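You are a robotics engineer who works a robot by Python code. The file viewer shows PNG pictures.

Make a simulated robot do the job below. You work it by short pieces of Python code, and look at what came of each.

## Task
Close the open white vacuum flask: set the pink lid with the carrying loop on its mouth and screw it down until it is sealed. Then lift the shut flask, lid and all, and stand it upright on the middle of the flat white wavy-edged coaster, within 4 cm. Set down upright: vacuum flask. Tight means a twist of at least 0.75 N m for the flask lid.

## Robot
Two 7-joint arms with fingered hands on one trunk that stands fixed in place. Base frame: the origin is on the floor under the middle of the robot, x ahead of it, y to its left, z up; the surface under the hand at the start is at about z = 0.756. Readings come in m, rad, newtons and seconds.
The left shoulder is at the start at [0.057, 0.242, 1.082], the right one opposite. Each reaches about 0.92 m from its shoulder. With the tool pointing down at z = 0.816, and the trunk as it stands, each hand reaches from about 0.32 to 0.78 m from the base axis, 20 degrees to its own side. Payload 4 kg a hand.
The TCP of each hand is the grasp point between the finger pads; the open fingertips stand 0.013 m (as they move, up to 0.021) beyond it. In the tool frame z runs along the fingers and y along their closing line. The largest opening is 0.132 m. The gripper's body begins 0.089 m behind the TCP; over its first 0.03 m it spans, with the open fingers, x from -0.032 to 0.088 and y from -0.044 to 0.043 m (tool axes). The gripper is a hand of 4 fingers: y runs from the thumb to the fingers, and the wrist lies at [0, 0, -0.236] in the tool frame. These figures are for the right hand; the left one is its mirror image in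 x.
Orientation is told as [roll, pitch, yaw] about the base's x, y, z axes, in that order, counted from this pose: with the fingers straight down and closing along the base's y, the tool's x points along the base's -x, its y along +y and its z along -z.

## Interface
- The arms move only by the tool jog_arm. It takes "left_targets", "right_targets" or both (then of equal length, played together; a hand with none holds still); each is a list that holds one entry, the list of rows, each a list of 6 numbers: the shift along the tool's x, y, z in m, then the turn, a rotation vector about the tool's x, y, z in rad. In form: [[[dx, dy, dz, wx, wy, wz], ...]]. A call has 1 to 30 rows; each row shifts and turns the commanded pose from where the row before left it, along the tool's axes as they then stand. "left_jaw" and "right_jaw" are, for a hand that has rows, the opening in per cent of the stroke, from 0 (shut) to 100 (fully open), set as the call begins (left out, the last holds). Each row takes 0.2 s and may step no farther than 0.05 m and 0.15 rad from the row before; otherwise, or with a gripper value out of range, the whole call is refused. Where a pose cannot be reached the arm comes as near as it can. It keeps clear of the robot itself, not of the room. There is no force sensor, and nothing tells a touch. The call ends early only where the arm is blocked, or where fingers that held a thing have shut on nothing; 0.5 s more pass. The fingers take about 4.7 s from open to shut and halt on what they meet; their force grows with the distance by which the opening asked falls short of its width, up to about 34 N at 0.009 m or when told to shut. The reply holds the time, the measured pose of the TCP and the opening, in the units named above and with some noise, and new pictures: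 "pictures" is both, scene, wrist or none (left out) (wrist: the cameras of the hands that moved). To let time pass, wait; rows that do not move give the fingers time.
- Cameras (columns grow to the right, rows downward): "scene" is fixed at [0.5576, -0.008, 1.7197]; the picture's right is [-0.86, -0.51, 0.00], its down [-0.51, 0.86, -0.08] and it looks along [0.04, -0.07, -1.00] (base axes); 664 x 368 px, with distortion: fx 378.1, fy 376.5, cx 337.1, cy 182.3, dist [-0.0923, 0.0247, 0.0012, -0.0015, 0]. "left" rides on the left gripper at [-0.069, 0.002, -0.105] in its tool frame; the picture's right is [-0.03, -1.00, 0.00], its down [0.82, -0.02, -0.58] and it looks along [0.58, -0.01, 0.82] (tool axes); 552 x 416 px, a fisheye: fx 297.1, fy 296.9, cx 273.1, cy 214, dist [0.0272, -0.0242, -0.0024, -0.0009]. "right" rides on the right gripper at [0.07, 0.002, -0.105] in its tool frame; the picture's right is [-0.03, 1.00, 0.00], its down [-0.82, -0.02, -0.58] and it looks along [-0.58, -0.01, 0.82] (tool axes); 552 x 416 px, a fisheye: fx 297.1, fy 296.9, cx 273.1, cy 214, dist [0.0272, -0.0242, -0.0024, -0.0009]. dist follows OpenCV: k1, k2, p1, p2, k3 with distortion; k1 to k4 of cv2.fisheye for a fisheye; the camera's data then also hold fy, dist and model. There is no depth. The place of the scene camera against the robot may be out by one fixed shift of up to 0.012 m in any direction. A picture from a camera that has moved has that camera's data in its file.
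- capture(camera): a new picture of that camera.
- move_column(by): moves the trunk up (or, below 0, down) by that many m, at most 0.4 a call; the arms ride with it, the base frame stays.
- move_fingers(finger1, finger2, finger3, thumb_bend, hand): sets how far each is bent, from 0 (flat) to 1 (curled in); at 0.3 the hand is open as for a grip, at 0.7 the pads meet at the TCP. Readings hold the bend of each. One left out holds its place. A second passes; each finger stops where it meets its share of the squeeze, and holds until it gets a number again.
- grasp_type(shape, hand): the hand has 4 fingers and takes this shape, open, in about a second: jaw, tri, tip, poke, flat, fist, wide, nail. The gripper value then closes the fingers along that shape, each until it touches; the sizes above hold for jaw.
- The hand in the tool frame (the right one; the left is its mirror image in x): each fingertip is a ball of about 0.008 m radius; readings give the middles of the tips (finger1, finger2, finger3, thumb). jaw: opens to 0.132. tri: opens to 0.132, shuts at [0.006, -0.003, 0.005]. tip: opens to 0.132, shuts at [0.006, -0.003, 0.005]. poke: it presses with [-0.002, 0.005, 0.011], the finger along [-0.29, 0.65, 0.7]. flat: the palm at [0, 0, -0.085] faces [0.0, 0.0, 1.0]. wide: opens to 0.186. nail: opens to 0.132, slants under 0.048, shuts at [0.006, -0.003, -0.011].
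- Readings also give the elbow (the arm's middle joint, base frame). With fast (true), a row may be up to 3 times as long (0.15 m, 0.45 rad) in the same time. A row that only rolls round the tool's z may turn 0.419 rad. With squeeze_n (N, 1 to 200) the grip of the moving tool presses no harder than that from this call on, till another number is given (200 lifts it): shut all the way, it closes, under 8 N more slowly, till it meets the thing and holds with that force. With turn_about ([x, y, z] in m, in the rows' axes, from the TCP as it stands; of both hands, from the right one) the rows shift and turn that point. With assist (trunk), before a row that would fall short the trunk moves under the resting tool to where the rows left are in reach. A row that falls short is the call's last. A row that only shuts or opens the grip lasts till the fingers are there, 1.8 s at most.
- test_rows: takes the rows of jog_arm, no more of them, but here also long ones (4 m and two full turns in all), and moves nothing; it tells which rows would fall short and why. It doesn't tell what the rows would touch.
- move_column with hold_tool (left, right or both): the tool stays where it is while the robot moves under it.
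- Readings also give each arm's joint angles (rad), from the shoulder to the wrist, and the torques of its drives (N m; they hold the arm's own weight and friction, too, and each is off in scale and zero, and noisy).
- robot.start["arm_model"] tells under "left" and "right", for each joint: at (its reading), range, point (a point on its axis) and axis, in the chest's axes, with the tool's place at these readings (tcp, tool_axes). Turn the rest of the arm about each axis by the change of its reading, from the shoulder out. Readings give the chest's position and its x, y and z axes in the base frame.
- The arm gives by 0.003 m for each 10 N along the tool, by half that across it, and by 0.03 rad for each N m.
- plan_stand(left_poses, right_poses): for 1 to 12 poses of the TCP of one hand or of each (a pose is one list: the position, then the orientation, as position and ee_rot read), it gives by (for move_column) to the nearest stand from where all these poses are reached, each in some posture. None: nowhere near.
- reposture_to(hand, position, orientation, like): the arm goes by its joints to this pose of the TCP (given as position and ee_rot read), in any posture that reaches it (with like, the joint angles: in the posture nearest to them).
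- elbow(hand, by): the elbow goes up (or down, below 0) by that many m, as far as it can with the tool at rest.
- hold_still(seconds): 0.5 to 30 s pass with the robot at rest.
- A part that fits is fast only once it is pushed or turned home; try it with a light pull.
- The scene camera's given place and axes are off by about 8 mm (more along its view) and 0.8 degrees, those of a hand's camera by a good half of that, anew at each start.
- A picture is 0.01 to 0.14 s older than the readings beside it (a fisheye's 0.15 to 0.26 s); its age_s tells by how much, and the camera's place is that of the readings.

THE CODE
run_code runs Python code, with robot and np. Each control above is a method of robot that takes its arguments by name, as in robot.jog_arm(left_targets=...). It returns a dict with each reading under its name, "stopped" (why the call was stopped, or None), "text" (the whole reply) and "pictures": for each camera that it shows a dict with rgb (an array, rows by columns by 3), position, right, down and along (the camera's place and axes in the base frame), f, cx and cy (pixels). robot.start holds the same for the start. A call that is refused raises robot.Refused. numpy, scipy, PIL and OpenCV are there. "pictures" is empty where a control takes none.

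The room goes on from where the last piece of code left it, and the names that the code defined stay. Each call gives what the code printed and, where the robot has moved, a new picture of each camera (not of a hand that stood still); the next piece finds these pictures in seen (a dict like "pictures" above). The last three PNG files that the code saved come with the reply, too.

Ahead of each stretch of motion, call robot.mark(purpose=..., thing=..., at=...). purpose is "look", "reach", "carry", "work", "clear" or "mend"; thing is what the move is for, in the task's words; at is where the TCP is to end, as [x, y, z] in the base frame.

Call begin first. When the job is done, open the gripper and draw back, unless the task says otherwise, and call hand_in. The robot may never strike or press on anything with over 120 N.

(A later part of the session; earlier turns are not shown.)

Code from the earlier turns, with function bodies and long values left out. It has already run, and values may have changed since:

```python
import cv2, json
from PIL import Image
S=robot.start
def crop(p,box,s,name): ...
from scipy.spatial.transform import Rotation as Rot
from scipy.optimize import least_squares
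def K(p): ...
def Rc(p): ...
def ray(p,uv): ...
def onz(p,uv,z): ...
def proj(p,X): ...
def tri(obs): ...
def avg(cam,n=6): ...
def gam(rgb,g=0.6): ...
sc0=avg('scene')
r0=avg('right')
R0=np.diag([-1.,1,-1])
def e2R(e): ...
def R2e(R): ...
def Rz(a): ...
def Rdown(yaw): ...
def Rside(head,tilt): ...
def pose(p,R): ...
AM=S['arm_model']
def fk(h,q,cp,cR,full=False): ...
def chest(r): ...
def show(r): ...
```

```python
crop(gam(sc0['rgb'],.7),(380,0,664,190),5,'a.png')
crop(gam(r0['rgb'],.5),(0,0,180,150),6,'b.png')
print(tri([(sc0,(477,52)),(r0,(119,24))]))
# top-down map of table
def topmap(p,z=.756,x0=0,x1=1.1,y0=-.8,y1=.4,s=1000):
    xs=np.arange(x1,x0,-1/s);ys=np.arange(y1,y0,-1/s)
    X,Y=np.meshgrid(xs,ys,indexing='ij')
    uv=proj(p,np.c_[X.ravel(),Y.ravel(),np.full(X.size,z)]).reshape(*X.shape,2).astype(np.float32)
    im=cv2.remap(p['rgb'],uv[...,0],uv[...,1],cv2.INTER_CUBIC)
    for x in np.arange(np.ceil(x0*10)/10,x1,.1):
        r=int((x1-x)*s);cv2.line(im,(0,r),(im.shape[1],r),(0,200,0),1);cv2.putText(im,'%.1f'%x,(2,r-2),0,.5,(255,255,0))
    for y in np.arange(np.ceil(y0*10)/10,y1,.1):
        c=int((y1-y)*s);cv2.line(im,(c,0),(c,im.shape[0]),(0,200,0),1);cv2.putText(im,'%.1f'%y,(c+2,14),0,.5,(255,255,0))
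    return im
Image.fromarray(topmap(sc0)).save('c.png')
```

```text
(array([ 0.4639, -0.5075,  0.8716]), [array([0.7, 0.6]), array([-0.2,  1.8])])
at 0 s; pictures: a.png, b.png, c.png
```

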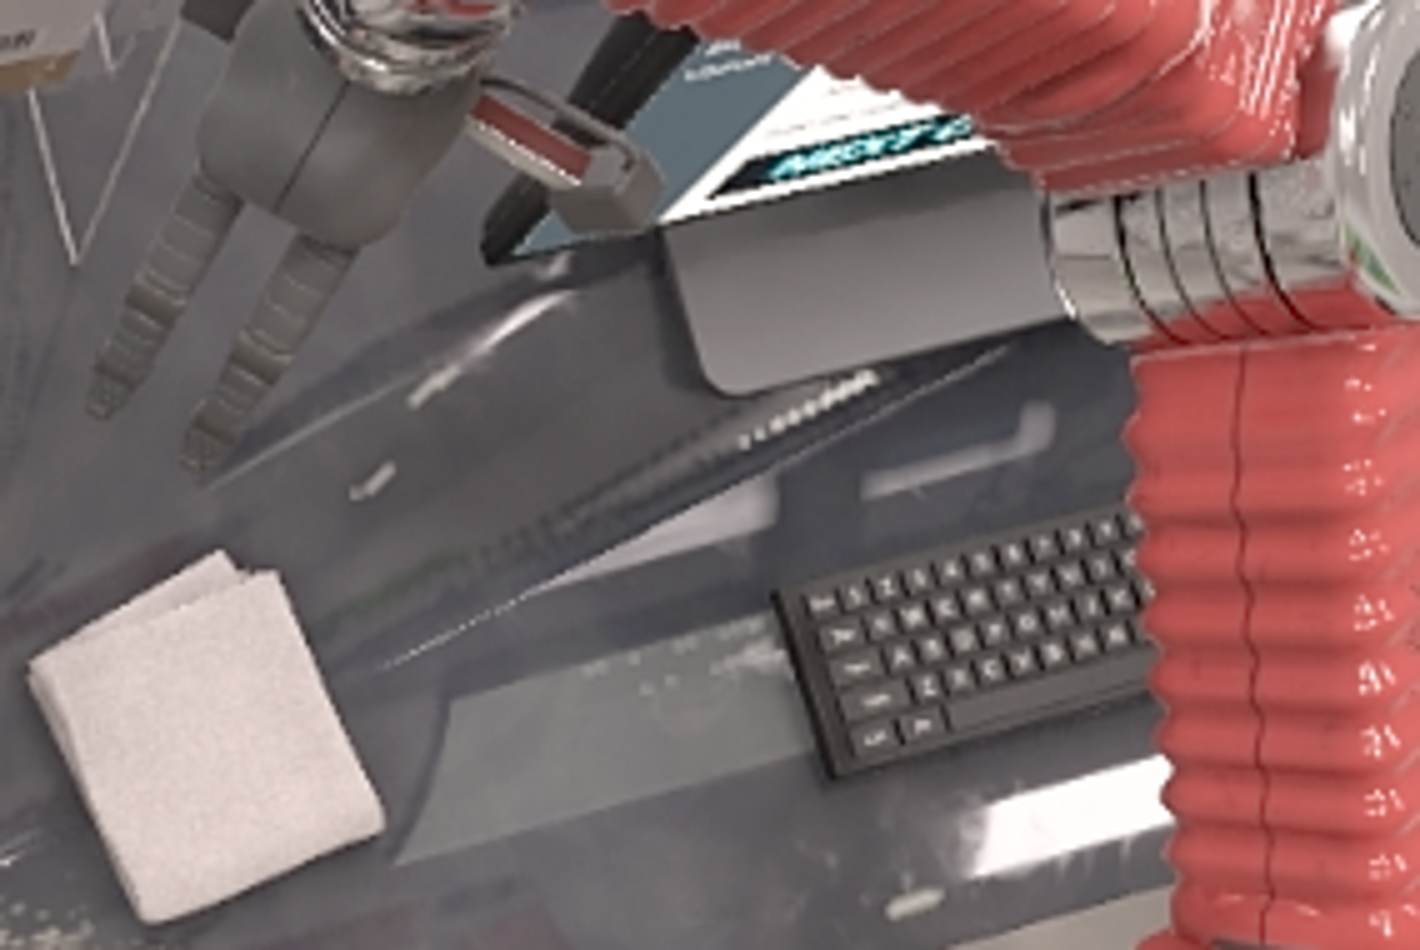

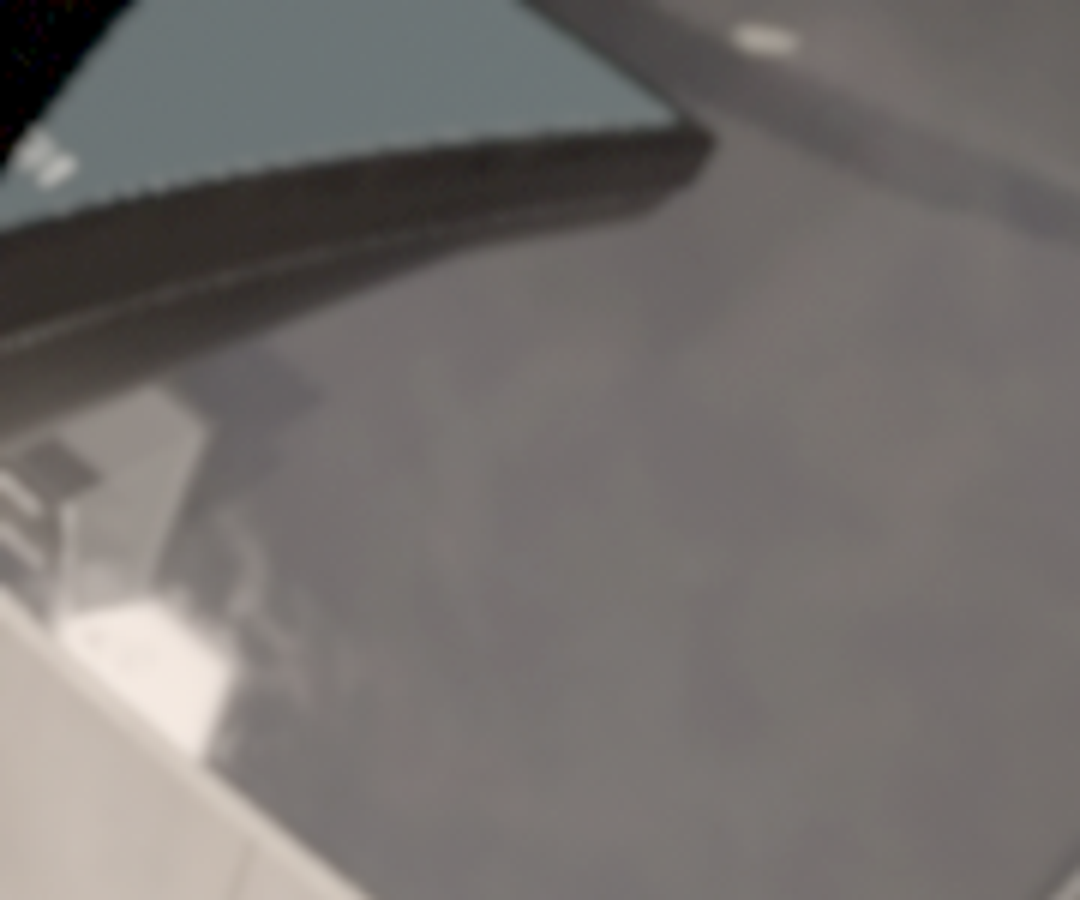

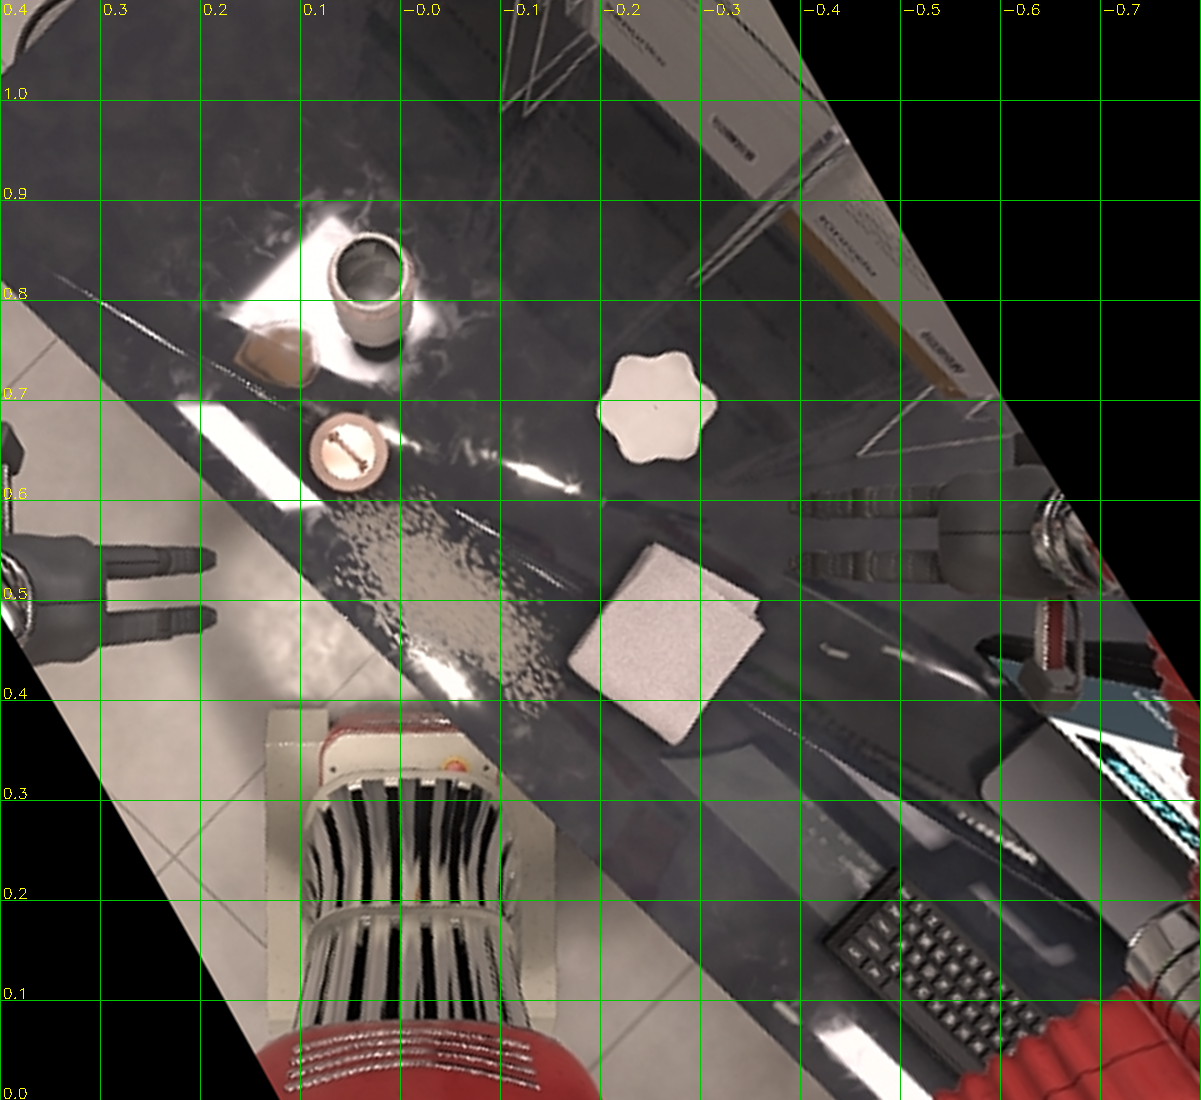

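```python
import warnings; warnings.filterwarnings('ignore')
CMD={h:(np.array(S[h+'_position']),Rdown(0)) for h in('left','right')}
def rows_from(start,poses):
    p,R=start;rows=[]
    for q,Q in poses:
        rows.append([float(v) for v in np.r_[R.T@(np.array(q)-p),Rot.from_matrix(R.T@Q).as_rotvec()]]);p,R=np.array(q),Q
    return rows
def line(a,b,n,ease=False):
    w=Rot.from_matrix(a[1].T@b[1]).as_rotvec();out=[]
    for i in range(1,n+1):
        s=i/n
        if ease: s=0.5*s+0.5*(3*s*s-2*s**3)
        out.append((np.array(a[0])*(1-s)+np.array(b[0])*s,a[1]@Rot.from_rotvec(w*s).as_matrix()))
    return out
rad=np.radians
r=robot.test_rows(left_targets=[rows_from(CMD['left'],line(CMD['left'],([.646,.05,.87],Rdown(0)),12)+line(([.646,.05,.87],Rdown(0)),([.646,.05,.772],Rdown(0)),4))]);print(r.keys(),r['text'])
for hd,tl in((20,15),(35,15),(50,15)):
    G=(np.array([.79,.025,.82]),Rside(rad(hd),rad(tl)));A=(G[0]-.15*G[1][:,2]+[0,0,.03],G[1])
    r=robot.test_rows(right_targets=[rows_from(CMD['right'],line(CMD['right'],A,24)+line(A,G,5))]);print(r['text'])
def ik(h,p,R,q0,cp,cR,w=1e-3,elb=None):
    lo,hi=np.array(AM[h]['range']).T
    def f(q):
        P,RR,pts,_=fk(h,q,cp,cR,True)
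        e=np.r_[P-p,.3*Rot.from_matrix(R.T@RR).as_rotvec(),w*(q-q0)]
        if elb is not None: e=np.r_[e,.05*(pts[3][2]-elb)]
        return e
    s=least_squares(f,np.clip(q0,lo+1e-4,hi-1e-4),bounds=(lo,hi))
    return s.x,np.linalg.norm(s.fun[:6]),fk(h,s.x,cp,cR,True)[2]
for hd,tl in((30,15),):
    G=(np.array([.79,.025,.82]),Rside(rad(hd),rad(tl)));A=(G[0]-.15*G[1][:,2]+[0,0,.03],G[1])
    q=np.array(S['right_joint angles'])
    for p,R in line(CMD['right'],A,24)+line(A,G,5):
        q,e,pts=ik('right',p,R,q,*chest(S));print(q,round(e,4),pts[3],pts[5])
```

```text
dict_keys(['stopped', 'text', 'every row is in reach', 'left fingertips at the last pose, as now bent (base frame)', 'pictures']) every row is in reach
left fingertips at the last pose, as now bent (base frame): [[0.663, 0.123, 0.769], [0.627, 0.123, 0.769], [0.627, -0.025, 0.769], [0.663, -0.025, 0.769]]
every row is in reach
right fingertips at the last pose, as now bent (base frame): [[0.823, -0.041, 0.838], [0.815, -0.044, 0.803], [0.764, 0.095, 0.803], [0.773, 0.098, 0.838]]
every row is in reach
right fingertips at the last pose, as now bent (base frame): [[0.839, -0.03, 0.838], [0.831, -0.035, 0.804], [0.747, 0.087, 0.804], [0.754, 0.092, 0.839]]
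every row is in reach
right fingertips at the last pose, as now bent (base frame): [[0.852, -0.015, 0.838], [0.846, -0.022, 0.804], [0.733, 0.074, 0.804], [0.739, 0.081, 0.838]]
[ 2.1552  0.7667 -1.5228  1.2718 -1.2844  1.9726  2.2482] 0.0 [ 0.3058 -0.4649  1.2003] [ 0.5713 -0.3342  1.3413]
[ 2.1272  0.7702 -1.5126  1.2632 -1.2393  1.9309  2.3443] 0.0 [ 0.3082 -0.4659  1.1933] [ 0.5776 -0.339   1.3301]
[ 2.0985  0.778  -1.5026  1.2633 -1.1967  1.8818  2.4395] 0.0 [ 0.3095 -0.4681  1.1856] [ 0.5825 -0.3436  1.3178]
[ 2.069   0.79   -1.4931  1.2719 -1.1572  1.8251  2.5334] 0.0 [ 0.3098 -0.4713  1.1775] [ 0.5858 -0.3481  1.3043]
[ 2.0386  0.8056 -1.4844  1.2887 -1.1211  1.7607  2.626 ] 0.0 [ 0.3091 -0.4755  1.1688] [ 0.5876 -0.352   1.2898]
[ 2.0073  0.8242 -1.4766  1.3133 -1.0892  1.6887  2.7171] 0.0 [ 0.3074 -0.4805  1.1598] [ 0.5879 -0.3553  1.2743]
[ 1.9751  0.8452 -1.47    1.3447 -1.0617  1.6092  2.8067] 0.0 [ 0.3048 -0.486   1.1506] [ 0.5868 -0.3578  1.2579]
[ 1.9422  0.8678 -1.4651  1.3821 -1.0392  1.5224  2.895 ] 0.0 [ 0.3015 -0.4917  1.1413] [ 0.5843 -0.3592  1.2406]
[ 1.9088  0.8911 -1.462   1.4245 -1.0222  1.4286  2.9824] 0.0 [ 0.2975 -0.4975  1.132 ] [ 0.5806 -0.3594  1.2227]
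[ 2.0437  0.9125 -1.7166  1.4708 -0.8772  1.2385  3.0019] 0.0 [ 0.2857 -0.5028  1.1547] [ 0.5757 -0.3582  1.2041]
[ 2.1757  0.9075 -1.961   1.52   -0.7254  1.0548  3.002 ] 0.0 [ 0.277  -0.5029  1.1776] [ 0.5698 -0.3555  1.185 ]
[ 2.2617  0.8913 -2.1353  1.5709 -0.5945  0.8928  3.0015] 0.0 [ 0.2724 -0.5005  1.1933] [ 0.5629 -0.3512  1.1655]
[ 2.3109  0.8736 -2.2545  1.6226 -0.4798  0.7446  3.0016] 0.0 [ 0.2707 -0.4975  1.203 ] [ 0.5553 -0.3452  1.1458]
[ 2.3318  0.8586 -2.3309  1.6739 -0.3778  0.605   3.0018] 0.0 [ 0.2713 -0.4948  1.2075] [ 0.547  -0.3374  1.126 ]
[ 2.3291  0.8482 -2.3716  1.7237 -0.2867  0.4704  3.002 ] 0.0 [ 0.2737 -0.4928  1.2073] [ 0.5383 -0.3278  1.1063]
[ 2.305   0.843  -2.3809  1.7711 -0.2061  0.3382  3.002 ] 0.0 [ 0.2778 -0.4917  1.2025] [ 0.5293 -0.3163  1.0866]
[ 2.2599  0.8426 -2.3608  1.815  -0.136   0.2069  3.002 ] 0.0 [ 0.2832 -0.4913  1.193 ] [ 0.5201 -0.3029  1.0673]
[ 2.1931  0.8454 -2.3121  1.8541 -0.0771  0.0751  3.002 ] 0.0 [ 0.2896 -0.4913  1.1786] [ 0.5111 -0.2877  1.0484]
[ 2.1037  0.849  -2.2355  1.8874 -0.0303 -0.0577  3.002 ] 0.0 [ 0.2969 -0.4912  1.1592] [ 0.5022 -0.2706  1.03  ]
[ 1.9915  0.8494 -2.1325  1.9138  0.0032 -0.191   3.002 ] 0.0 [ 0.3047 -0.4901  1.1347] [ 0.4937 -0.2519  1.0123]
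[ 1.8588  0.8419 -2.0067  1.9322  0.0222 -0.3239  3.002 ] 0.0 [ 0.3122 -0.4869  1.1052] [ 0.4858 -0.2315  0.9953]
[ 1.7114  0.8216 -1.8652  1.9417  0.0258 -0.4544  3.002 ] 0.0 [ 0.319  -0.4806  1.0715] [ 0.4786 -0.2095  0.9792]
[ 1.558   0.7849 -1.7177  1.9414  0.0136 -0.5797  3.002 ] 0.0 [ 0.3243 -0.4701  1.0344] [ 0.4722 -0.1862  0.9641]
[ 1.408   0.7302 -1.5739  1.9308 -0.0146 -0.6968  3.002 ] 0.0 [ 0.3273 -0.4547  0.9954] [ 0.4668 -0.1616  0.95  ]
[ 1.3894  0.6565 -1.5655  1.8114 -0.0294 -0.6511  3.002 ] 0.0 [ 0.3399 -0.4332  0.9859] [ 0.4919 -0.1471  0.9362]
[ 1.3723  0.5807 -1.5562  1.684  -0.044  -0.5993  3.002 ] 0.0 [ 0.3511 -0.41    0.9767] [ 0.517  -0.1326  0.9224]
[ 1.3562  0.5016 -1.5456  1.5465 -0.0592 -0.5405  3.002 ] 0.0 [ 0.361  -0.3848  0.968 ] [ 0.5421 -0.1181  0.9087]
[ 1.3409  0.4172 -1.5325  1.3955 -0.0762 -0.4732  3.002 ] 0.0 [ 0.3695 -0.3569  0.9597] [ 0.5672 -0.1036  0.8949]
[ 1.3259  0.3245 -1.5152  1.2251 -0.097  -0.3946  3.002 ] 0.0 [ 0.3764 -0.3253  0.952 ] [ 0.5923 -0.0891  0.8811]
at 0 s; pictures: scene
```

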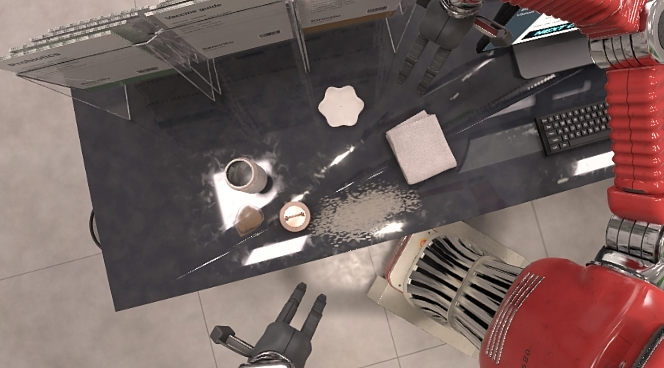

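```python
cp,cR=chest(S)
for name,p,hds in(('pick',[.79,.025,.835],(25,35,45)),('work',[.646,.055,.835],(35,45,55)),('coaster',[.69,-.253,.84],(0,15,25))):
  for hd in hds:
    for tl in (5,):
      for ez in (.93,1.0,1.07):
        q,e,pts=ik('right',np.array(p),Rside(rad(hd),rad(tl)),np.array([1.4,.4,-1.6,1.3,.3,-.6,2.5]),cp,cR,1e-4,ez)
        print(name,hd,tl,ez,q.round(2),round(e,4),pts[3].round(3),pts[5].round(3))
for yaw in (-180,-135,-90,-45,0,45,90,135):
    q,e,pts=ik('left',np.array([.646,.055,.91]),Rdown(rad(yaw)),np.array([1.9,.2,-1.4,.8,-1.3,1.7,(-.9+rad(yaw)+np.pi)%(2*np.pi)-np.pi]),cp,cR,1e-4,1.14)
    print(yaw,q.round(2),round(e,4),pts[3])
```

```text
pick 25 5 0.93 [ 1.07  0.26 -1.16  1.23 -0.49 -0.42  3.  ] 0.0002 [ 0.344 -0.304  0.882] [ 0.577 -0.074  0.856]
pick 25 5 1.0 [ 1.08  0.26 -1.16  1.23 -0.49 -0.42  3.  ] 0.0005 [ 0.344 -0.304  0.883] [ 0.577 -0.074  0.856]
pick 25 5 1.07 [ 1.08  0.26 -1.17  1.23 -0.48 -0.42  3.  ] 0.0008 [ 0.344 -0.304  0.883] [ 0.577 -0.075  0.856]
pick 35 5 0.93 [ 1.11  0.3  -1.18  1.17 -0.45 -0.17  3.  ] 0.0002 [ 0.348 -0.319  0.894] [ 0.597 -0.11   0.856]
pick 35 5 1.0 [ 1.11  0.3  -1.18  1.17 -0.45 -0.17  3.  ] 0.0005 [ 0.348 -0.32   0.894] [ 0.597 -0.11   0.856]
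pick 35 5 1.07 [ 1.11  0.3  -1.18  1.17 -0.44 -0.17  3.  ] 0.0008 [ 0.348 -0.32   0.895] [ 0.597 -0.11   0.856]
pick 45 5 0.93 [ 1.24  0.33 -1.38  1.06  0.59  0.12  2.13] 0.0 [ 0.365 -0.329  0.93 ] [ 0.624 -0.141  0.856]
pick 45 5 1.0 [ 1.51  0.31 -1.93  1.06  1.56  0.37  1.61] 0.0 [ 0.392 -0.323  1.   ] [ 0.624 -0.141  0.856]
pick 45 5 1.07 [ 1.75  0.12 -2.55  1.06  2.    0.7   1.74] 0.0 [ 0.41  -0.268  1.07 ] [ 0.624 -0.141  0.856]
work 35 5 0.93 [ 1.    0.47 -1.32  1.75 -0.47 -0.59  3.  ] 0.0002 [ 0.311 -0.375  0.873] [ 0.453 -0.08   0.856]
work 35 5 1.0 [ 1.01  0.47 -1.32  1.75 -0.46 -0.59  3.  ] 0.0005 [ 0.311 -0.375  0.873] [ 0.453 -0.08   0.856]
work 35 5 1.07 [ 1.01  0.47 -1.33  1.75 -0.46 -0.59  3.  ] 0.0008 [ 0.312 -0.375  0.874] [ 0.453 -0.08   0.857]
work 45 5 0.93 [ 1.04  0.52 -1.32  1.69 -0.43 -0.33  3.  ] 0.0002 [ 0.312 -0.392  0.885] [ 0.48  -0.111  0.856]
work 45 5 1.0 [ 1.04  0.52 -1.32  1.69 -0.43 -0.33  3.  ] 0.0005 [ 0.312 -0.392  0.886] [ 0.48  -0.111  0.856]
work 45 5 1.07 [ 1.04  0.52 -1.32  1.7  -0.42 -0.33  3.  ] 0.0008 [ 0.313 -0.392  0.887] [ 0.48  -0.111  0.857]
work 55 5 0.93 [ 1.08  0.54 -1.32  1.6  -0.4  -0.05  3.  ] 0.0001 [ 0.317 -0.399  0.898] [ 0.511 -0.138  0.856]
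work 55 5 1.0 [ 1.08  0.54 -1.32  1.6  -0.4  -0.05  3.  ] 0.0005 [ 0.317 -0.399  0.898] [ 0.511 -0.138  0.856]
work 55 5 1.07 [ 1.08  0.54 -1.32  1.6  -0.39 -0.05  3.  ] 0.0008 [ 0.317 -0.399  0.899] [ 0.511 -0.138  0.856]
coaster 0 5 0.93 [ 0.7   0.79 -0.89  1.86 -0.5  -0.83  3.  ] 0.0003 [ 0.214 -0.476  0.866] [ 0.455 -0.253  0.861]
coaster 0 5 1.0 [ 0.7   0.79 -0.89  1.87 -0.5  -0.83  3.  ] 0.0006 [ 0.214 -0.476  0.866] [ 0.455 -0.253  0.861]
coaster 0 5 1.07 [ 0.71  0.79 -0.9   1.87 -0.5  -0.83  3.  ] 0.0008 [ 0.215 -0.476  0.867] [ 0.455 -0.253  0.861]
coaster 15 5 0.93 [ 0.67  0.89 -0.83  1.81 -0.44 -0.44  3.  ] 0.0002 [ 0.196 -0.503  0.885] [ 0.463 -0.314  0.861]
coaster 15 5 1.0 [ 0.68  0.89 -0.84  1.82 -0.43 -0.44  3.  ] 0.0005 [ 0.196 -0.503  0.886] [ 0.463 -0.314  0.861]
coaster 15 5 1.07 [ 0.68  0.89 -0.84  1.82 -0.43 -0.44  3.  ] 0.0008 [ 0.196 -0.503  0.886] [ 0.463 -0.314  0.861]
coaster 25 5 0.93 [ 0.69  0.94 -0.82  1.73 -0.4  -0.16  3.  ] 0.0001 [ 0.193 -0.513  0.898] [ 0.477 -0.352  0.861]
coaster 25 5 1.0 [ 0.7   0.94 -0.83  1.74 -0.4  -0.16  3.  ] 0.0005 [ 0.194 -0.513  0.898] [ 0.477 -0.353  0.861]
coaster 25 5 1.07 [ 0.7   0.94 -0.83  1.74 -0.4  -0.16  3.  ] 0.0008 [ 0.194 -0.514  0.899] [ 0.477 -0.353  0.861]
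-180 [ 1.89  0.18 -1.71  1.03 -1.37  1.57  2.41] 0.0 [0.405  0.2772 1.14  ]
-135 [ 2.2   0.02 -2.39  1.03 -0.7   1.26  3.  ] 0.0004 [0.381  0.2305 1.225 ]
-90 [ 1.89  0.18 -1.71  1.03 -1.37  1.57 -2.3 ] 0.0 [0.405  0.2773 1.14  ]
-45 [ 1.89  0.18 -1.71  1.03 -1.37  1.57 -1.52] 0.0 [0.405  0.2773 1.14  ]
0 [ 1.89  0.18 -1.71  1.03 -1.37  1.57 -0.73] 0.0 [0.405  0.2773 1.14  ]
45 [ 1.89  0.18 -1.71  1.03 -1.37  1.57  0.05] 0.0 [0.405  0.2772 1.14  ]
90 [ 1.89  0.18 -1.71  1.03 -1.37  1.57  0.84] 0.0 [0.405  0.2771 1.14  ]
135 [ 1.89  0.18 -1.71  1.03 -1.37  1.57  1.62] 0.0 [0.405  0.2771 1.14  ]
at 0 s; pictures: none, as the robot has not moved
```

```python
for name,p,hds in(('pick',[.79,.025,.835],(35,45,55)),('work',[.646,.055,.835],(45,55,65)),('coaster',[.69,-.253,.84],(-5,5,15,25))):
  for hd in hds:
    for tl in (5,):
      for ez in (.97,1.06):
        q,e,pts=ik('right',np.array(p),Rside(rad(hd),rad(tl)),np.array([1.5,.4,-1.9,1.3,2,.6,1.3]),cp,cR,1e-4,ez)
        q2,e2,pts2=ik('right',np.array(p),Rside(rad(hd),rad(tl)),np.array([1.5,.4,-1.9,1.3,-1.1,-.6,-1.8]),cp,cR,1e-4,ez)
        print(name,hd,tl,ez,q.round(2),round(e,4),pts[3].round(3),'|',q2[4:].round(2))
# fit flask in the scene picture
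def circ(c,r,n=90):
    a=np.linspace(0,2*np.pi,n,endpoint=False);return np.c_[c[0]+r*np.cos(a),c[1]+r*np.sin(a),np.full(n,c[2])]
def overlay(p,box,s,curves,name,g=1):
    im=np.array(Image.fromarray(gam(p['rgb'],g)).crop(box).resize((int((box[2]-box[0])*s),int((box[3]-box[1])*s)),Image.BICUBIC))
    cols=[(0,255,0),(255,0,0),(0,128,255),(255,255,0),(255,0,255),(0,255,255)]
    for i,c in enumerate(curves):
        for u in np.atleast_2d(proj(p,c)):
            cv2.circle(im,(int((u[0]+.5-box[0])*s),int((u[1]+.5-box[1])*s)),1,cols[i%6],-1)
    Image.fromarray(im).save(name)
def fitc(pts):
    A=np.c_[2*pts[:,:2],np.ones(len(pts))];s=np.linalg.lstsq(A,(pts[:,:2]**2).sum(1),rcond=None)[0];r=np.sqrt(s[2]+s[0]**2+s[1]**2)
    return s[:2],r,np.std(np.linalg.norm(pts[:,:2]-s[:2],axis=1))
def px(pts,box,s): return np.array(pts,float)/s+np.array(box[:2])-.5
box=(210,140,320,245)
print('base',fitc(onz(sc0,px([(500,262),(550,310),(572,370),(568,430),(540,485),(500,518),(440,537)],box,10),.756)))
for z in(.88,.9,.92):print('mouth',z,fitc(onz(sc0,px([(300,188),(443,335),(295,483),(146,335),(402,232),(400,440)],box,10),z)))
print('lid',fitc(onz(sc0,px([(850,615),(1003,768),(850,920),(697,768)],box,10),.781)))
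```

```text
pick 35 5 0.97 [ 1.4   0.34 -1.72  1.17  2.24  0.37  0.77] 0.0 [ 0.382 -0.329  0.97 ] | [-0.9  -0.37 -2.37]
pick 35 5 1.06 [ 1.72  0.18 -2.36  1.17  2.35  0.66  1.27] 0.0 [ 0.408 -0.283  1.06 ] | [-0.8  -0.66 -1.87]
pick 45 5 0.97 [ 1.4   0.34 -1.69  1.06  1.32  0.26  1.65] 0.0 [ 0.382 -0.331  0.97 ] | [-1.82 -0.26 -1.49]
pick 45 5 1.06 [ 1.72  0.17 -2.44  1.06  1.93  0.64  1.7 ] 0.0 [ 0.409 -0.281  1.06 ] | [-1.21 -0.64 -1.44]
pick 55 5 0.97 [ 1.4   0.29 -1.68  0.86  0.49  0.44  2.47] 0.0 [ 0.386 -0.315  0.97 ] | [-2.65 -0.44 -0.67]
pick 55 5 1.06 [ 1.7   0.11 -2.57  0.86  1.58  0.76  2.13] 0.0 [ 0.409 -0.265  1.05 ] | [-1.56 -0.76 -1.01]
work 45 5 0.97 [ 1.38  0.53 -1.78  1.69  2.37  0.52  0.52] 0.0 [ 0.358 -0.393  0.97 ] | [-0.77 -0.52 -2.62]
work 45 5 1.06 [ 1.71  0.39 -2.24  1.69  2.33  0.77  0.93] 0.0 [ 0.393 -0.353  1.06 ] | [-0.81 -0.77 -2.21]
work 55 5 0.97 [ 1.37  0.55 -1.74  1.6   1.87  0.29  0.99] 0.0 [ 0.353 -0.401  0.97 ] | [-1.27 -0.29 -2.15]
work 55 5 1.06 [ 1.71  0.42 -2.24  1.6   1.95  0.62  1.25] 0.0 [ 0.389 -0.363  1.06 ] | [-1.19 -0.62 -1.89]
work 65 5 0.97 [ 1.37  0.54 -1.71  1.47  0.77  0.28  2.07] 0.0 [ 0.355 -0.398  0.97 ] | [-2.37 -0.28 -1.07]
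work 65 5 1.06 [ 1.71  0.41 -2.26  1.47  1.47  0.6   1.71] 0.0 [ 0.39  -0.361  1.06 ] | [-1.67 -0.6  -1.43]
coaster -5 5 0.97 [ 1.27  0.86 -1.65  1.86  2.69  1.16  0.29] 0.0 [ 0.285 -0.49   0.97 ] | [-0.45 -1.16 -2.85]
coaster -5 5 1.06 [ 1.71  0.74 -2.24  1.86  2.81  1.29  0.64] 0.0 [ 0.334 -0.462  1.06 ] | [-0.33 -1.29 -2.5 ]
coaster 5 5 0.97 [ 1.21  0.95 -1.57  1.86  2.59  0.89  0.32] 0.0 [ 0.259 -0.512  0.97 ] | [-0.55 -0.89 -2.82]
coaster 5 5 1.06 [ 1.71  0.84 -2.23  1.86  2.63  1.07  0.68] 0.0 [ 0.31  -0.489  1.06 ] | [-0.51 -1.07 -2.46]
coaster 15 5 0.97 [ 1.15  1.01 -1.49  1.81  2.45  0.61  0.41] 0.0 [ 0.238 -0.526  0.97 ] | [-0.69 -0.61 -2.73]
coaster 15 5 1.06 [ 1.7   0.92 -2.23  1.81  2.41  0.84  0.81] 0.0 [ 0.29  -0.508  1.06 ] | [-0.74 -0.84 -2.33]
coaster 25 5 0.97 [ 1.11  1.05 -1.41  1.73  2.14  0.35  0.7 ] 0.0 [ 0.226 -0.533  0.97 ] | [-1.01 -0.35 -2.44]
coaster 25 5 1.06 [ 1.7   0.97 -2.22  1.73  2.08  0.66  1.07] 0.0 [ 0.277 -0.519  1.06 ] | [-1.06 -0.66 -2.07]
base (array([0.7914, 0.0254]), np.float64(0.03807237054030483), np.float64(0.0001769523075815309))
mouth 0.88 (array([0.7937, 0.0256]), np.float64(0.03363864689898038), np.float64(0.0002037189320071765))
mouth 0.9 (array([0.7881, 0.0248]), np.float64(0.03283744058960702), np.float64(0.00019886674832240083))
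mouth 0.92 (array([0.7825, 0.024 ]), np.float64(0.03203623428023493), np.float64(0.0001940145646375543))
lid (array([0.6454, 0.0509]), np.float64(0.03788321698271912), np.float64(6.860174931976737e-05))
at 0 s; pictures: none, as the robot has not moved
```

```python
def ease(s,k=.4): return (1-k)*s+k*(3*s*s-2*s**3)
PRE=(np.array([.685,-.135,.87]),Rside(rad(45),rad(8)))
q1,e,pts=ik('right',*PRE,np.array([1.5,.4,-1.9,1.3,2,.6,1.3]),cp,cR,1e-4,1.08)
q0=np.array(S['right_joint angles']);print(q1,pts[3])
off=CMD['right'][0]-fk('right',q0,cp,cR)[0]
RP=[]
N=30
for i in range(1,N+1):
    s=ease(i/N,.3);q=q0+(q1-q0)*s
    P,RR,pts,_=fk('right',q,cp,cR,True)
    u,_,vt=np.linalg.svd(RR);RP.append((P+off*(1-s),u@vt))
    if i%3==0: print(i,P,RR[:,2],pts[3],pts[5])
RP[-1]=PRE
YL=rad(195)
LP=[]
for i in range(1,N+1):
    s=ease(i/N,.4);a=CMD['left'][0];b=np.array([.646,.051,.85])
    sx=1-(1-s)**1.3
    LP.append((np.r_[a[:2]+(b-a)[:2]*sx,a[2]+(b-a)[2]*s],Rdown(YL*s)))
rr=np.array(rows_from(CMD['right'],RP));lr=np.array(rows_from(CMD['left'],LP))
for x in(rr,lr):print(np.linalg.norm(x[:,:3],axis=1).max(),np.linalg.norm(x[:,3:],axis=1).max())
print(min(np.linalg.norm(a[0]-b[0]) for a,b in zip(RP,LP)))
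print(robot.test_rows(left_targets=[lr.tolist()],right_targets=[rr.tolist()])['text'])
```

```text
[ 1.779   0.8283 -2.1884  1.682   1.6934  0.4357  1.4493] [ 0.3148 -0.4853  1.08  ]
3 [ 0.5504 -0.274   1.0897] [-0.0963  0.2036 -0.9743] [ 0.3054 -0.4666  1.198 ] [ 0.5732 -0.3221  1.3199]
6 [ 0.5299 -0.212   1.0729] [-0.2293  0.4373 -0.8696] [ 0.3091 -0.4681  1.1863] [ 0.5841 -0.3153  1.2784]
9 [ 0.509  -0.1519  1.0749] [-0.3524  0.6648 -0.6587] [ 0.3126 -0.47    1.173 ] [ 0.5923 -0.309   1.2306]
12 [ 0.5025 -0.1038  1.094 ] [-0.3956  0.846  -0.3575] [ 0.3154 -0.4721  1.1587] [ 0.596  -0.3038  1.1785]
15 [ 0.5223 -0.0749  1.1157] [-0.3041  0.9519 -0.0366] [ 0.3174 -0.4744  1.1438] [ 0.5942 -0.2999  1.1243]
18 [ 0.5677 -0.0671  1.119 ] [-0.08    0.9755  0.205 ] [ 0.3184 -0.4767  1.129 ] [ 0.5866 -0.2976  1.0706]
21 [ 0.6233 -0.0765  1.0892] [0.2094 0.9325 0.2944] [ 0.3185 -0.4791  1.1147] [ 0.5738 -0.2968  1.0197]
24 [ 0.6681 -0.0957  1.0271] [0.4705 0.853  0.2259] [ 0.3177 -0.4814  1.1014] [ 0.557  -0.2973  0.9737]
27 [ 0.6888 -0.1171  0.9475] [0.6376 0.7684 0.0556] [ 0.3164 -0.4835  1.0897] [ 0.5381 -0.2987  0.9344]
30 [ 0.685 -0.135  0.87 ] [ 0.7003  0.7002 -0.1392] [ 0.3148 -0.4853  1.08  ] [ 0.5195 -0.3005  0.9029]
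0.028458097305406414 0.1279916156991136
0.013462420820328603 0.13603484040988725
0.1907475502496291
every row is in reach
left fingertips at the last pose, as now bent (base frame): [[0.646, -0.025, 0.847], [0.681, -0.016, 0.847], [0.643, 0.127, 0.847], [0.608, 0.118, 0.847]]
right fingertips at the last pose, as now bent (base frame): [[0.742, -0.181, 0.889], [0.738, -0.185, 0.853], [0.633, -0.08, 0.853], [0.637, -0.077, 0.889]]
at 0 s; pictures: scene
```

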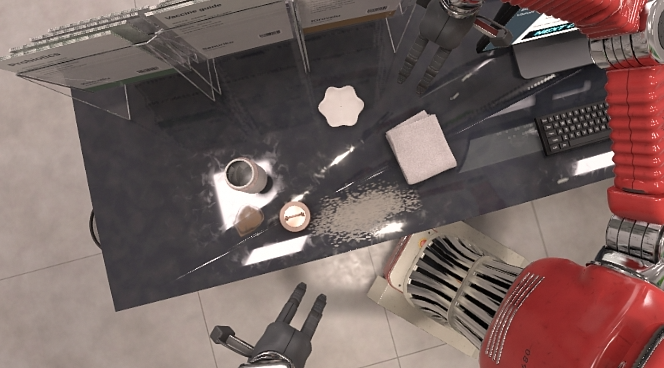

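```python
RP=[]
for i in range(1,N+1):
    s=ease(i/N,.3);sv=np.full(7,s);sv[5]=1-(1-s)**1.5;sv[4]=s**1.15;q=q0+(q1-q0)*sv
    P,RR,pts,_=fk('right',q,cp,cR,True)
    u,_,vt=np.linalg.svd(RR);RP.append((P+off*(1-s),u@vt))
RP[-1]=PRE
print(np.array([p for p,_ in RP])[2::3])
LOG=[]
def brief(r,hs=('left','right')):
    print('t',r['t'],'stopped',r['stopped'],'chest',r['chest position'])
    for h in hs:
        R=e2R(r[h+'_ee_rot'])
        print(h,'pos',r[h+'_position'],'err',(np.array(r[h+'_position'])-CMD[h][0]).round(4),'roterr',Rot.from_matrix(R@CMD[h][1].T).as_rotvec().round(3),'w',r[h+'_gripper_width'])
        print('   q',r[h+'_joint angles'],'tau',r[h+'_joint torques'],'elbow',r[h+'_elbow'])
        print('   tips',r[h+'_fingertips'],r[h+'_bend'])
def go(left=None,right=None,quiet=False,**kw):
    global last
    a={}
    for h,P in(('left',left),('right',right)):
        if P is not None: a[h+'_targets']=[rows_from(CMD[h],P)]
    r=robot.jog_arm(**a,**kw)
    for h,P in(('left',left),('right',right)):
        if P is not None: CMD[h]=(np.array(P[-1][0],float),P[-1][1])
    last=r;LOG.append(r)
    if r['stopped']: print('STOPPED',r['text'])
    if not quiet: brief(r)
    return r
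robot.mark(purpose='reach',thing='pink lid (left hand) and vacuum flask (right hand)',at=[.646,.051,.85])
r=go(left=LP,right=RP,left_jaw=80,right_jaw=90)
```

```text
[[ 0.5733 -0.2799  1.0853]
 [ 0.5701 -0.2153  1.0632]
 [ 0.5607 -0.1499  1.0579]
 [ 0.5589 -0.0979  1.0687]
 [ 0.5763 -0.0686  1.0816]
 [ 0.6115 -0.0631  1.0772]
 [ 0.6507 -0.075   1.0448]
 [ 0.6784 -0.0952  0.9894]
 [ 0.6883 -0.1164  0.926 ]
 [ 0.685  -0.135   0.87  ]]
t 7.2 stopped None chest [0.038, 0.0005, 1.0831]
left pos [0.6444, 0.0517, 0.8528] err [-0.0016  0.0007  0.0028] roterr [-0.003  0.    -0.004] w 0.1046
   q [1.972, 0.14, -2.054, 1.07, -1.117, 1.318, 2.639] tau [16.2, 0.46, 5.02, -2.83, -0.01, 0.26, -0.36] elbow [0.4029, 0.2647, 1.1562]
   tips [[-0.0178, 0.061, 0.0042], [0.0187, 0.0609, 0.0051], [0.018, -0.0616, 0.0052], [-0.0179, -0.0609, 0.0049]] [0.38, 0.38, 0.38, 0.39]
right pos [0.6842, -0.1347, 0.8734] err [-0.0008  0.0003  0.0034] roterr [-0.002  0.    -0.003] w 0.1174
   q [1.178, 0.913, -1.328, 1.702, 0.175, 0.01, 2.618] tau [16.16, 6.0, 8.96, 2.33, 0.13, 0.59, 0.02] elbow [0.2639, -0.5019, 0.9631]
   tips [[0.0181, 0.0666, 0.005], [-0.0182, 0.067, 0.0053], [-0.0177, -0.0667, 0.0058], [0.0179, -0.0675, 0.0047]] [0.34, 0.34, 0.34, 0.35]
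at 7 s; pictures: scene, right, left
```

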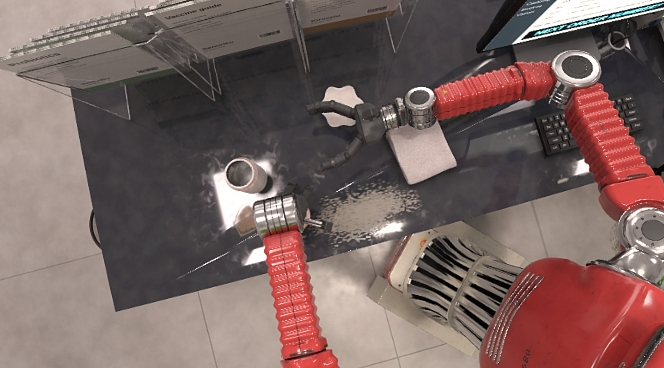

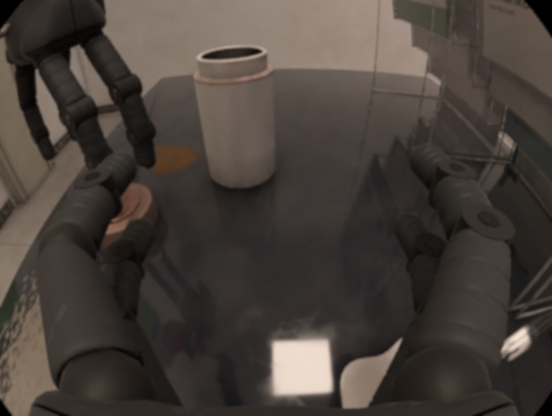

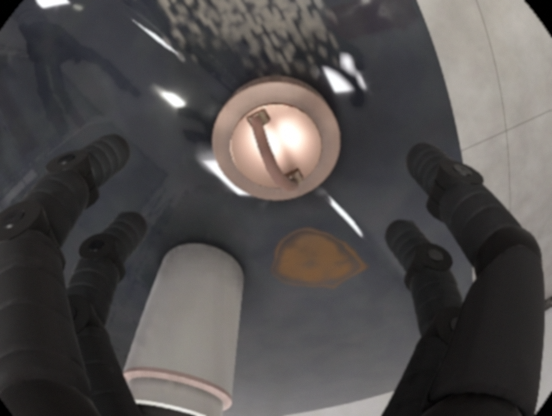

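```python
r1=avg('right');l1=avg('left');sc1=avg('scene')
crop(gam(r1['rgb'],.7),(175,35,295,200),7,'a.png')
crop(l1,(200,60,355,215),7,'b.png')
crop(l1,(105,230,265,416),6,'c.png')
```

```text
at 7 s; pictures: a.png, b.png, c.png
```

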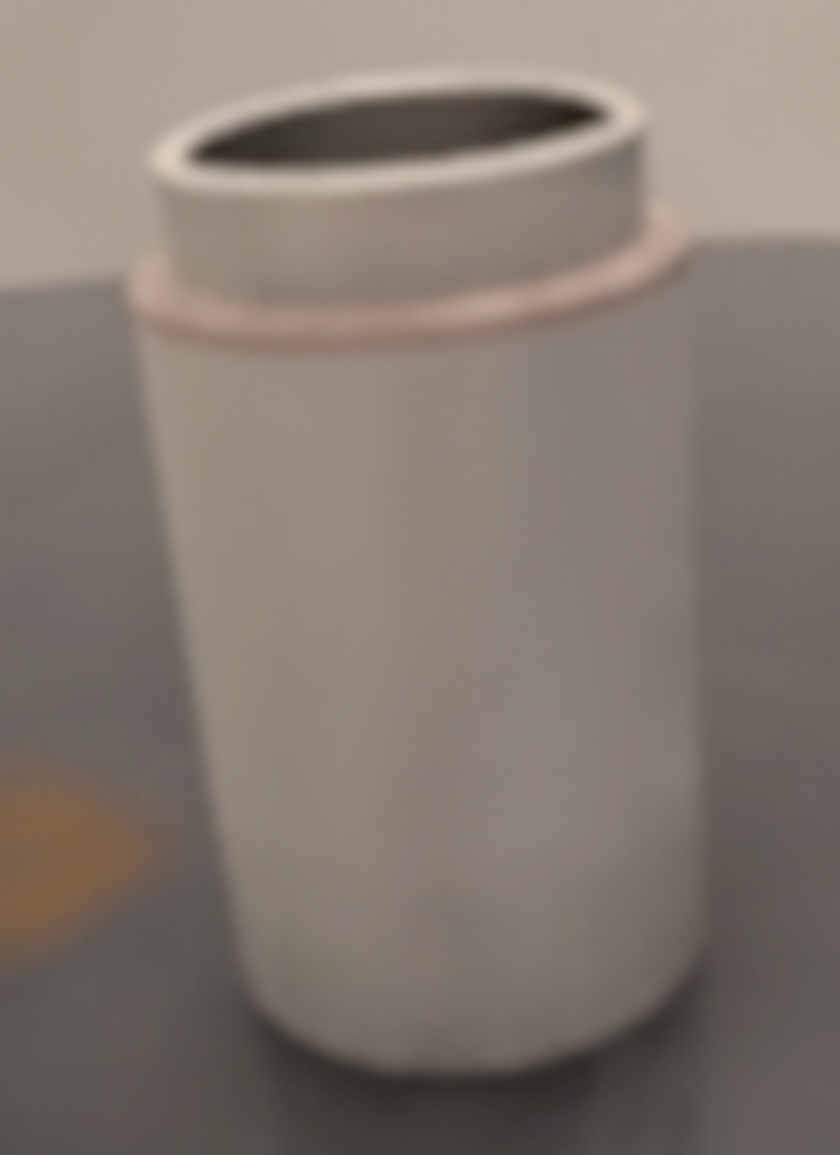

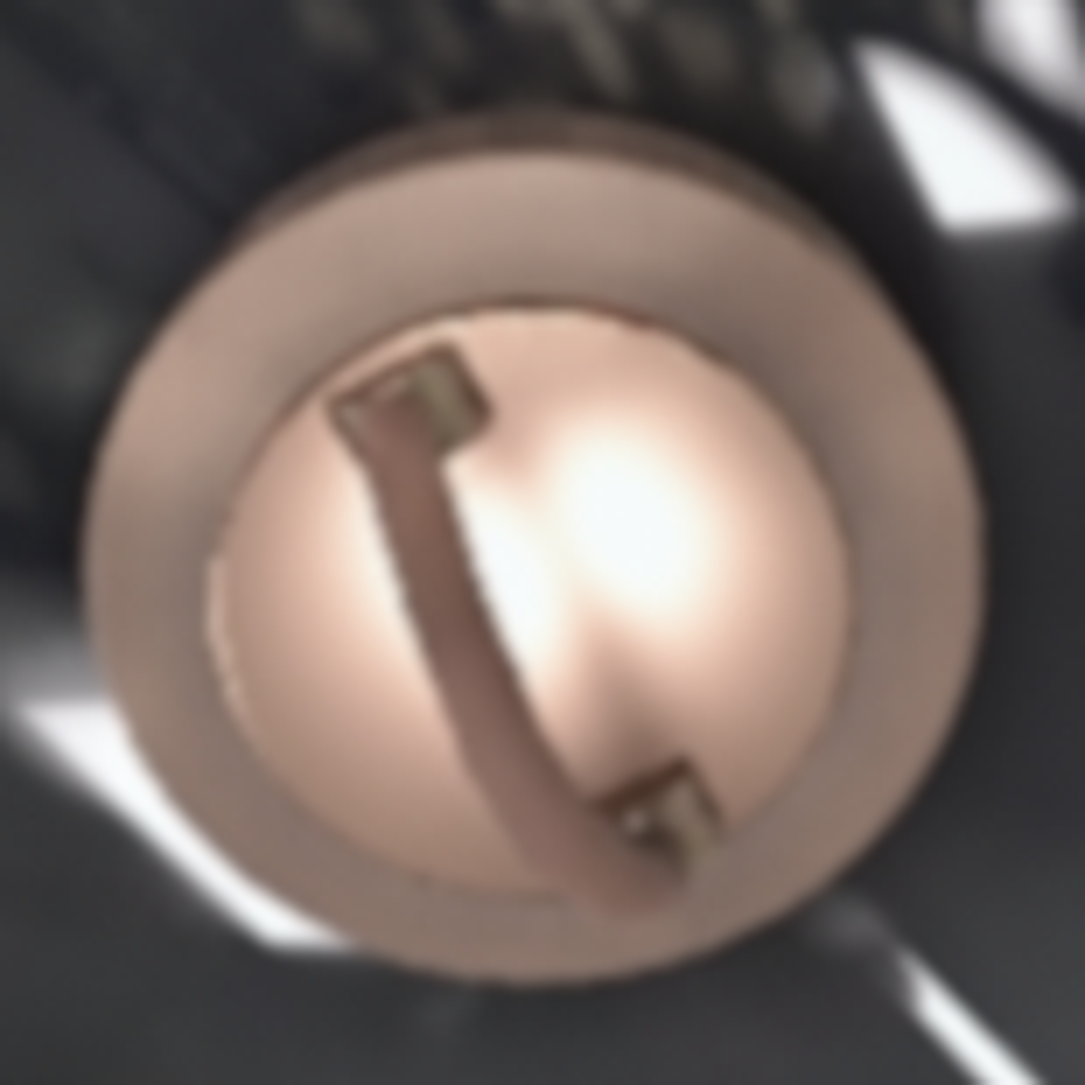

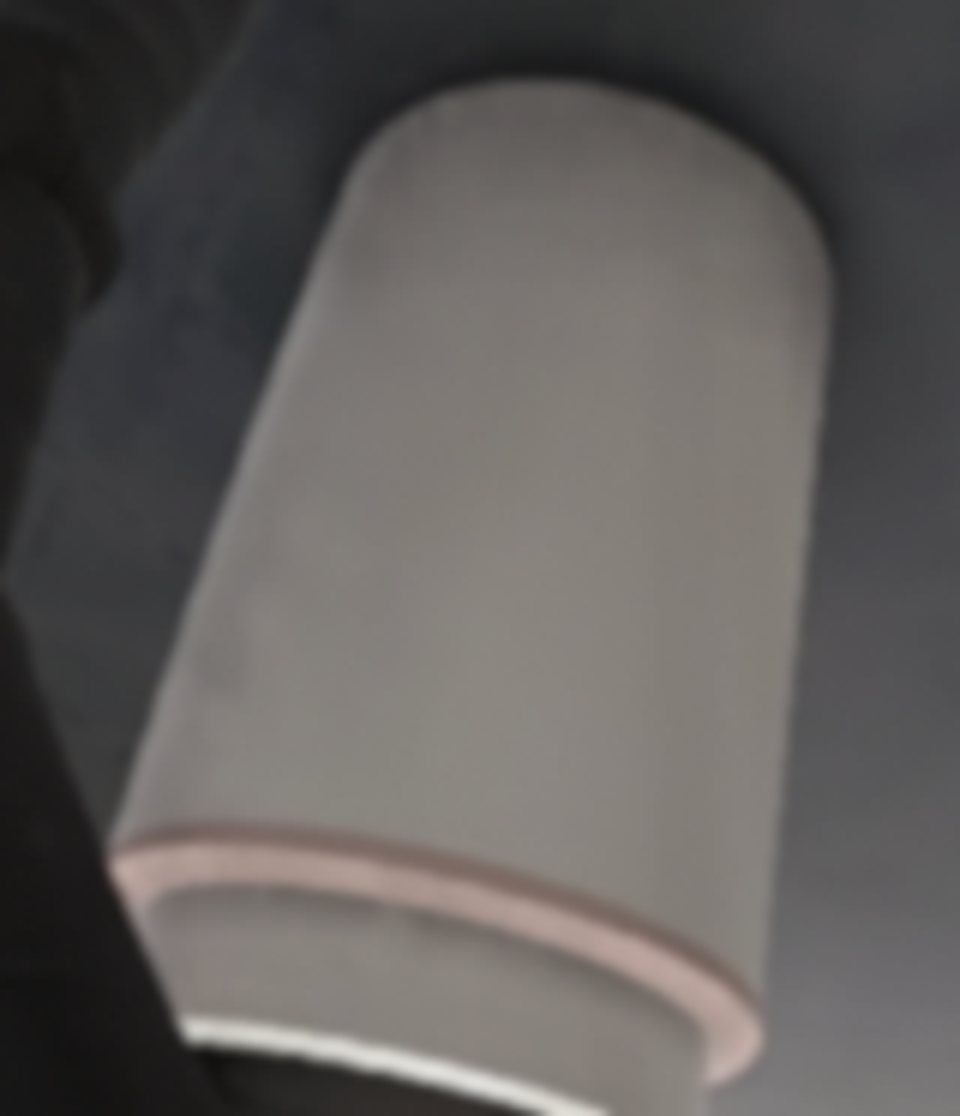

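```python
def cdist(p,uv,c,r):
    U=proj(p,circ(c,r,360));out=[]
    cen=U.mean(0)
    for u in np.atleast_2d(uv):
        i=np.argmin(((U-u)**2).sum(1));t=U[(i+1)%360]-U[i-1];n=np.array([t[1],-t[0]])/np.linalg.norm(t)
        if n@(U[i]-cen)<0:n=-n
        out.append(n@(u-U[i]))
    return np.array(out)
def sdist(p,uv,c,r):
    d=np.atleast_2d(ray(p,uv));o=np.array(c[:2])-p['position'][:2];h=np.linalg.norm(d[:,:2],axis=1);dd=d[:,:2]/h[:,None]
    return (np.abs(dd[:,0]*o[1]-dd[:,1]*o[0])-r)*p['f']*h/np.linalg.norm(o)
ba=(175,35);bb=(200,60);bc=(105,230)
Rb=px([(270,1025),(350,1062),(450,1077),(550,1062),(640,1020),(690,968)],ba,7)
Rs=px([(143,380),(185,620),(228,880),(694,330),(700,600),(708,880)],ba,7)
Rin=px([(187,160),(300,113),(450,92),(560,97),(613,115),(500,148),(380,165),(260,169)],ba,7)
Rn=px([(160,220),(645,170)],ba,7)
Rring=px([(200,340),(320,351),(450,340),(580,311),(660,277)],ba,7)
Lb=px([(385,130),(450,90),(540,76),(640,92),(730,135),(800,205)],bc,6)
Ls=px([(313,270),(222,520),(140,760),(828,360),(797,650),(768,930)],bc,6)
Lring=px([(180,828),(270,820),(400,842),(540,885),(660,935),(730,975)],bc,6)
Lin=px([(230,1048),(350,1063),(480,1095)],bc,6)
def f(x):
    cx,cy,r,zb,zr,zm,ri,rn,dx,dy,dz=x
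    c2=np.array([cx+dx,cy+dy])
    return np.r_[cdist(r1,Rb,[cx,cy,zb],r),sdist(r1,Rs,[cx,cy],r),cdist(r1,Rin,[cx,cy,zm],ri),sdist(r1,Rn,[cx,cy],rn),cdist(r1,Rring,[cx,cy,zr],r),
      cdist(l1,Lb,[*c2,zb+dz],r),sdist(l1,Ls,c2,r),cdist(l1,Lring,[*c2,zr+dz],r),cdist(l1,Lin,[*c2,zm+dz],ri),np.array([dx,dy,dz])/.005,(zb-.757)/.003]
s=least_squares(f,[.79,.025,.038,.756,.87,.888,.028,.033,0,0,0],x_scale=.001);print(s.x,np.abs(s.fun).max(),s.fun.std())
Lt=px([(540,152),(330,197),(160,355),(85,580),(150,800),(400,967),(560,986),(760,932),(920,775),(983,550),(900,330),(740,197)],bb,7)
Lbot=px([(400,128),(550,102),(700,132)],bb,7)
for z in(.775,.78,.785,.79): print(z,fitc(onz(l1,Lt,z)))
for z in(.775,.78,.785):
    c,r,_=fitc(onz(l1,Lt,z))
    print(z,least_squares(lambda x:cdist(l1,Lbot,[*c,x[0]],r),[.756],x_scale=.001).x)
tips=np.array(last['left_position'])+np.array(last['left_fingertips'])@e2R(last['left_ee_rot']).T
def ball(p,c,r=.008):
    d=c-p['position'];d/=np.linalg.norm(d);a=np.cross(d,[0,0,1.]);a/=np.linalg.norm(a);b=np.cross(d,a);t=np.linspace(0,6.28,40)
    return c+r*(np.outer(np.cos(t),a)+np.outer(np.sin(t),b))
overlay(l1,(0,60,552,360),2.8,[ball(l1,t) for t in tips],'a.png',.6)
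tips=np.array(last['right_position'])+np.array(last['right_fingertips'])@e2R(last['right_ee_rot']).T
overlay(r1,(0,0,552,300),2.8,[ball(r1,t) for t in tips]+[ball(r1,t) for t in np.array(last['left_position'])+np.array(last['left_fingertips'])@e2R(last['left_ee_rot']).T],'b.png',.6)
```

```text
[ 0.7946  0.0303  0.0412  0.7642  0.8754  0.8178  0.3627  0.0334  0.0183 -0.0097 -0.0221] 10.402557005120473 3.326594434404455
0.775 (array([0.6482, 0.051 ]), np.float64(0.04218916518621736), np.float64(0.0003690891884731399))
0.78 (array([0.6463, 0.0504]), np.float64(0.04102113735713506), np.float64(0.0003588707724024572))
0.785 (array([0.6443, 0.0498]), np.float64(0.03985310952806451), np.float64(0.00034865235633176837))
0.79 (array([0.6424, 0.0492]), np.float64(0.03868508169899425), np.float64(0.00033843394026108375))
0.775 [0.7433]
0.78 [0.7492]
0.785 [0.7551]
at 7 s; pictures: a.png, b.png
```

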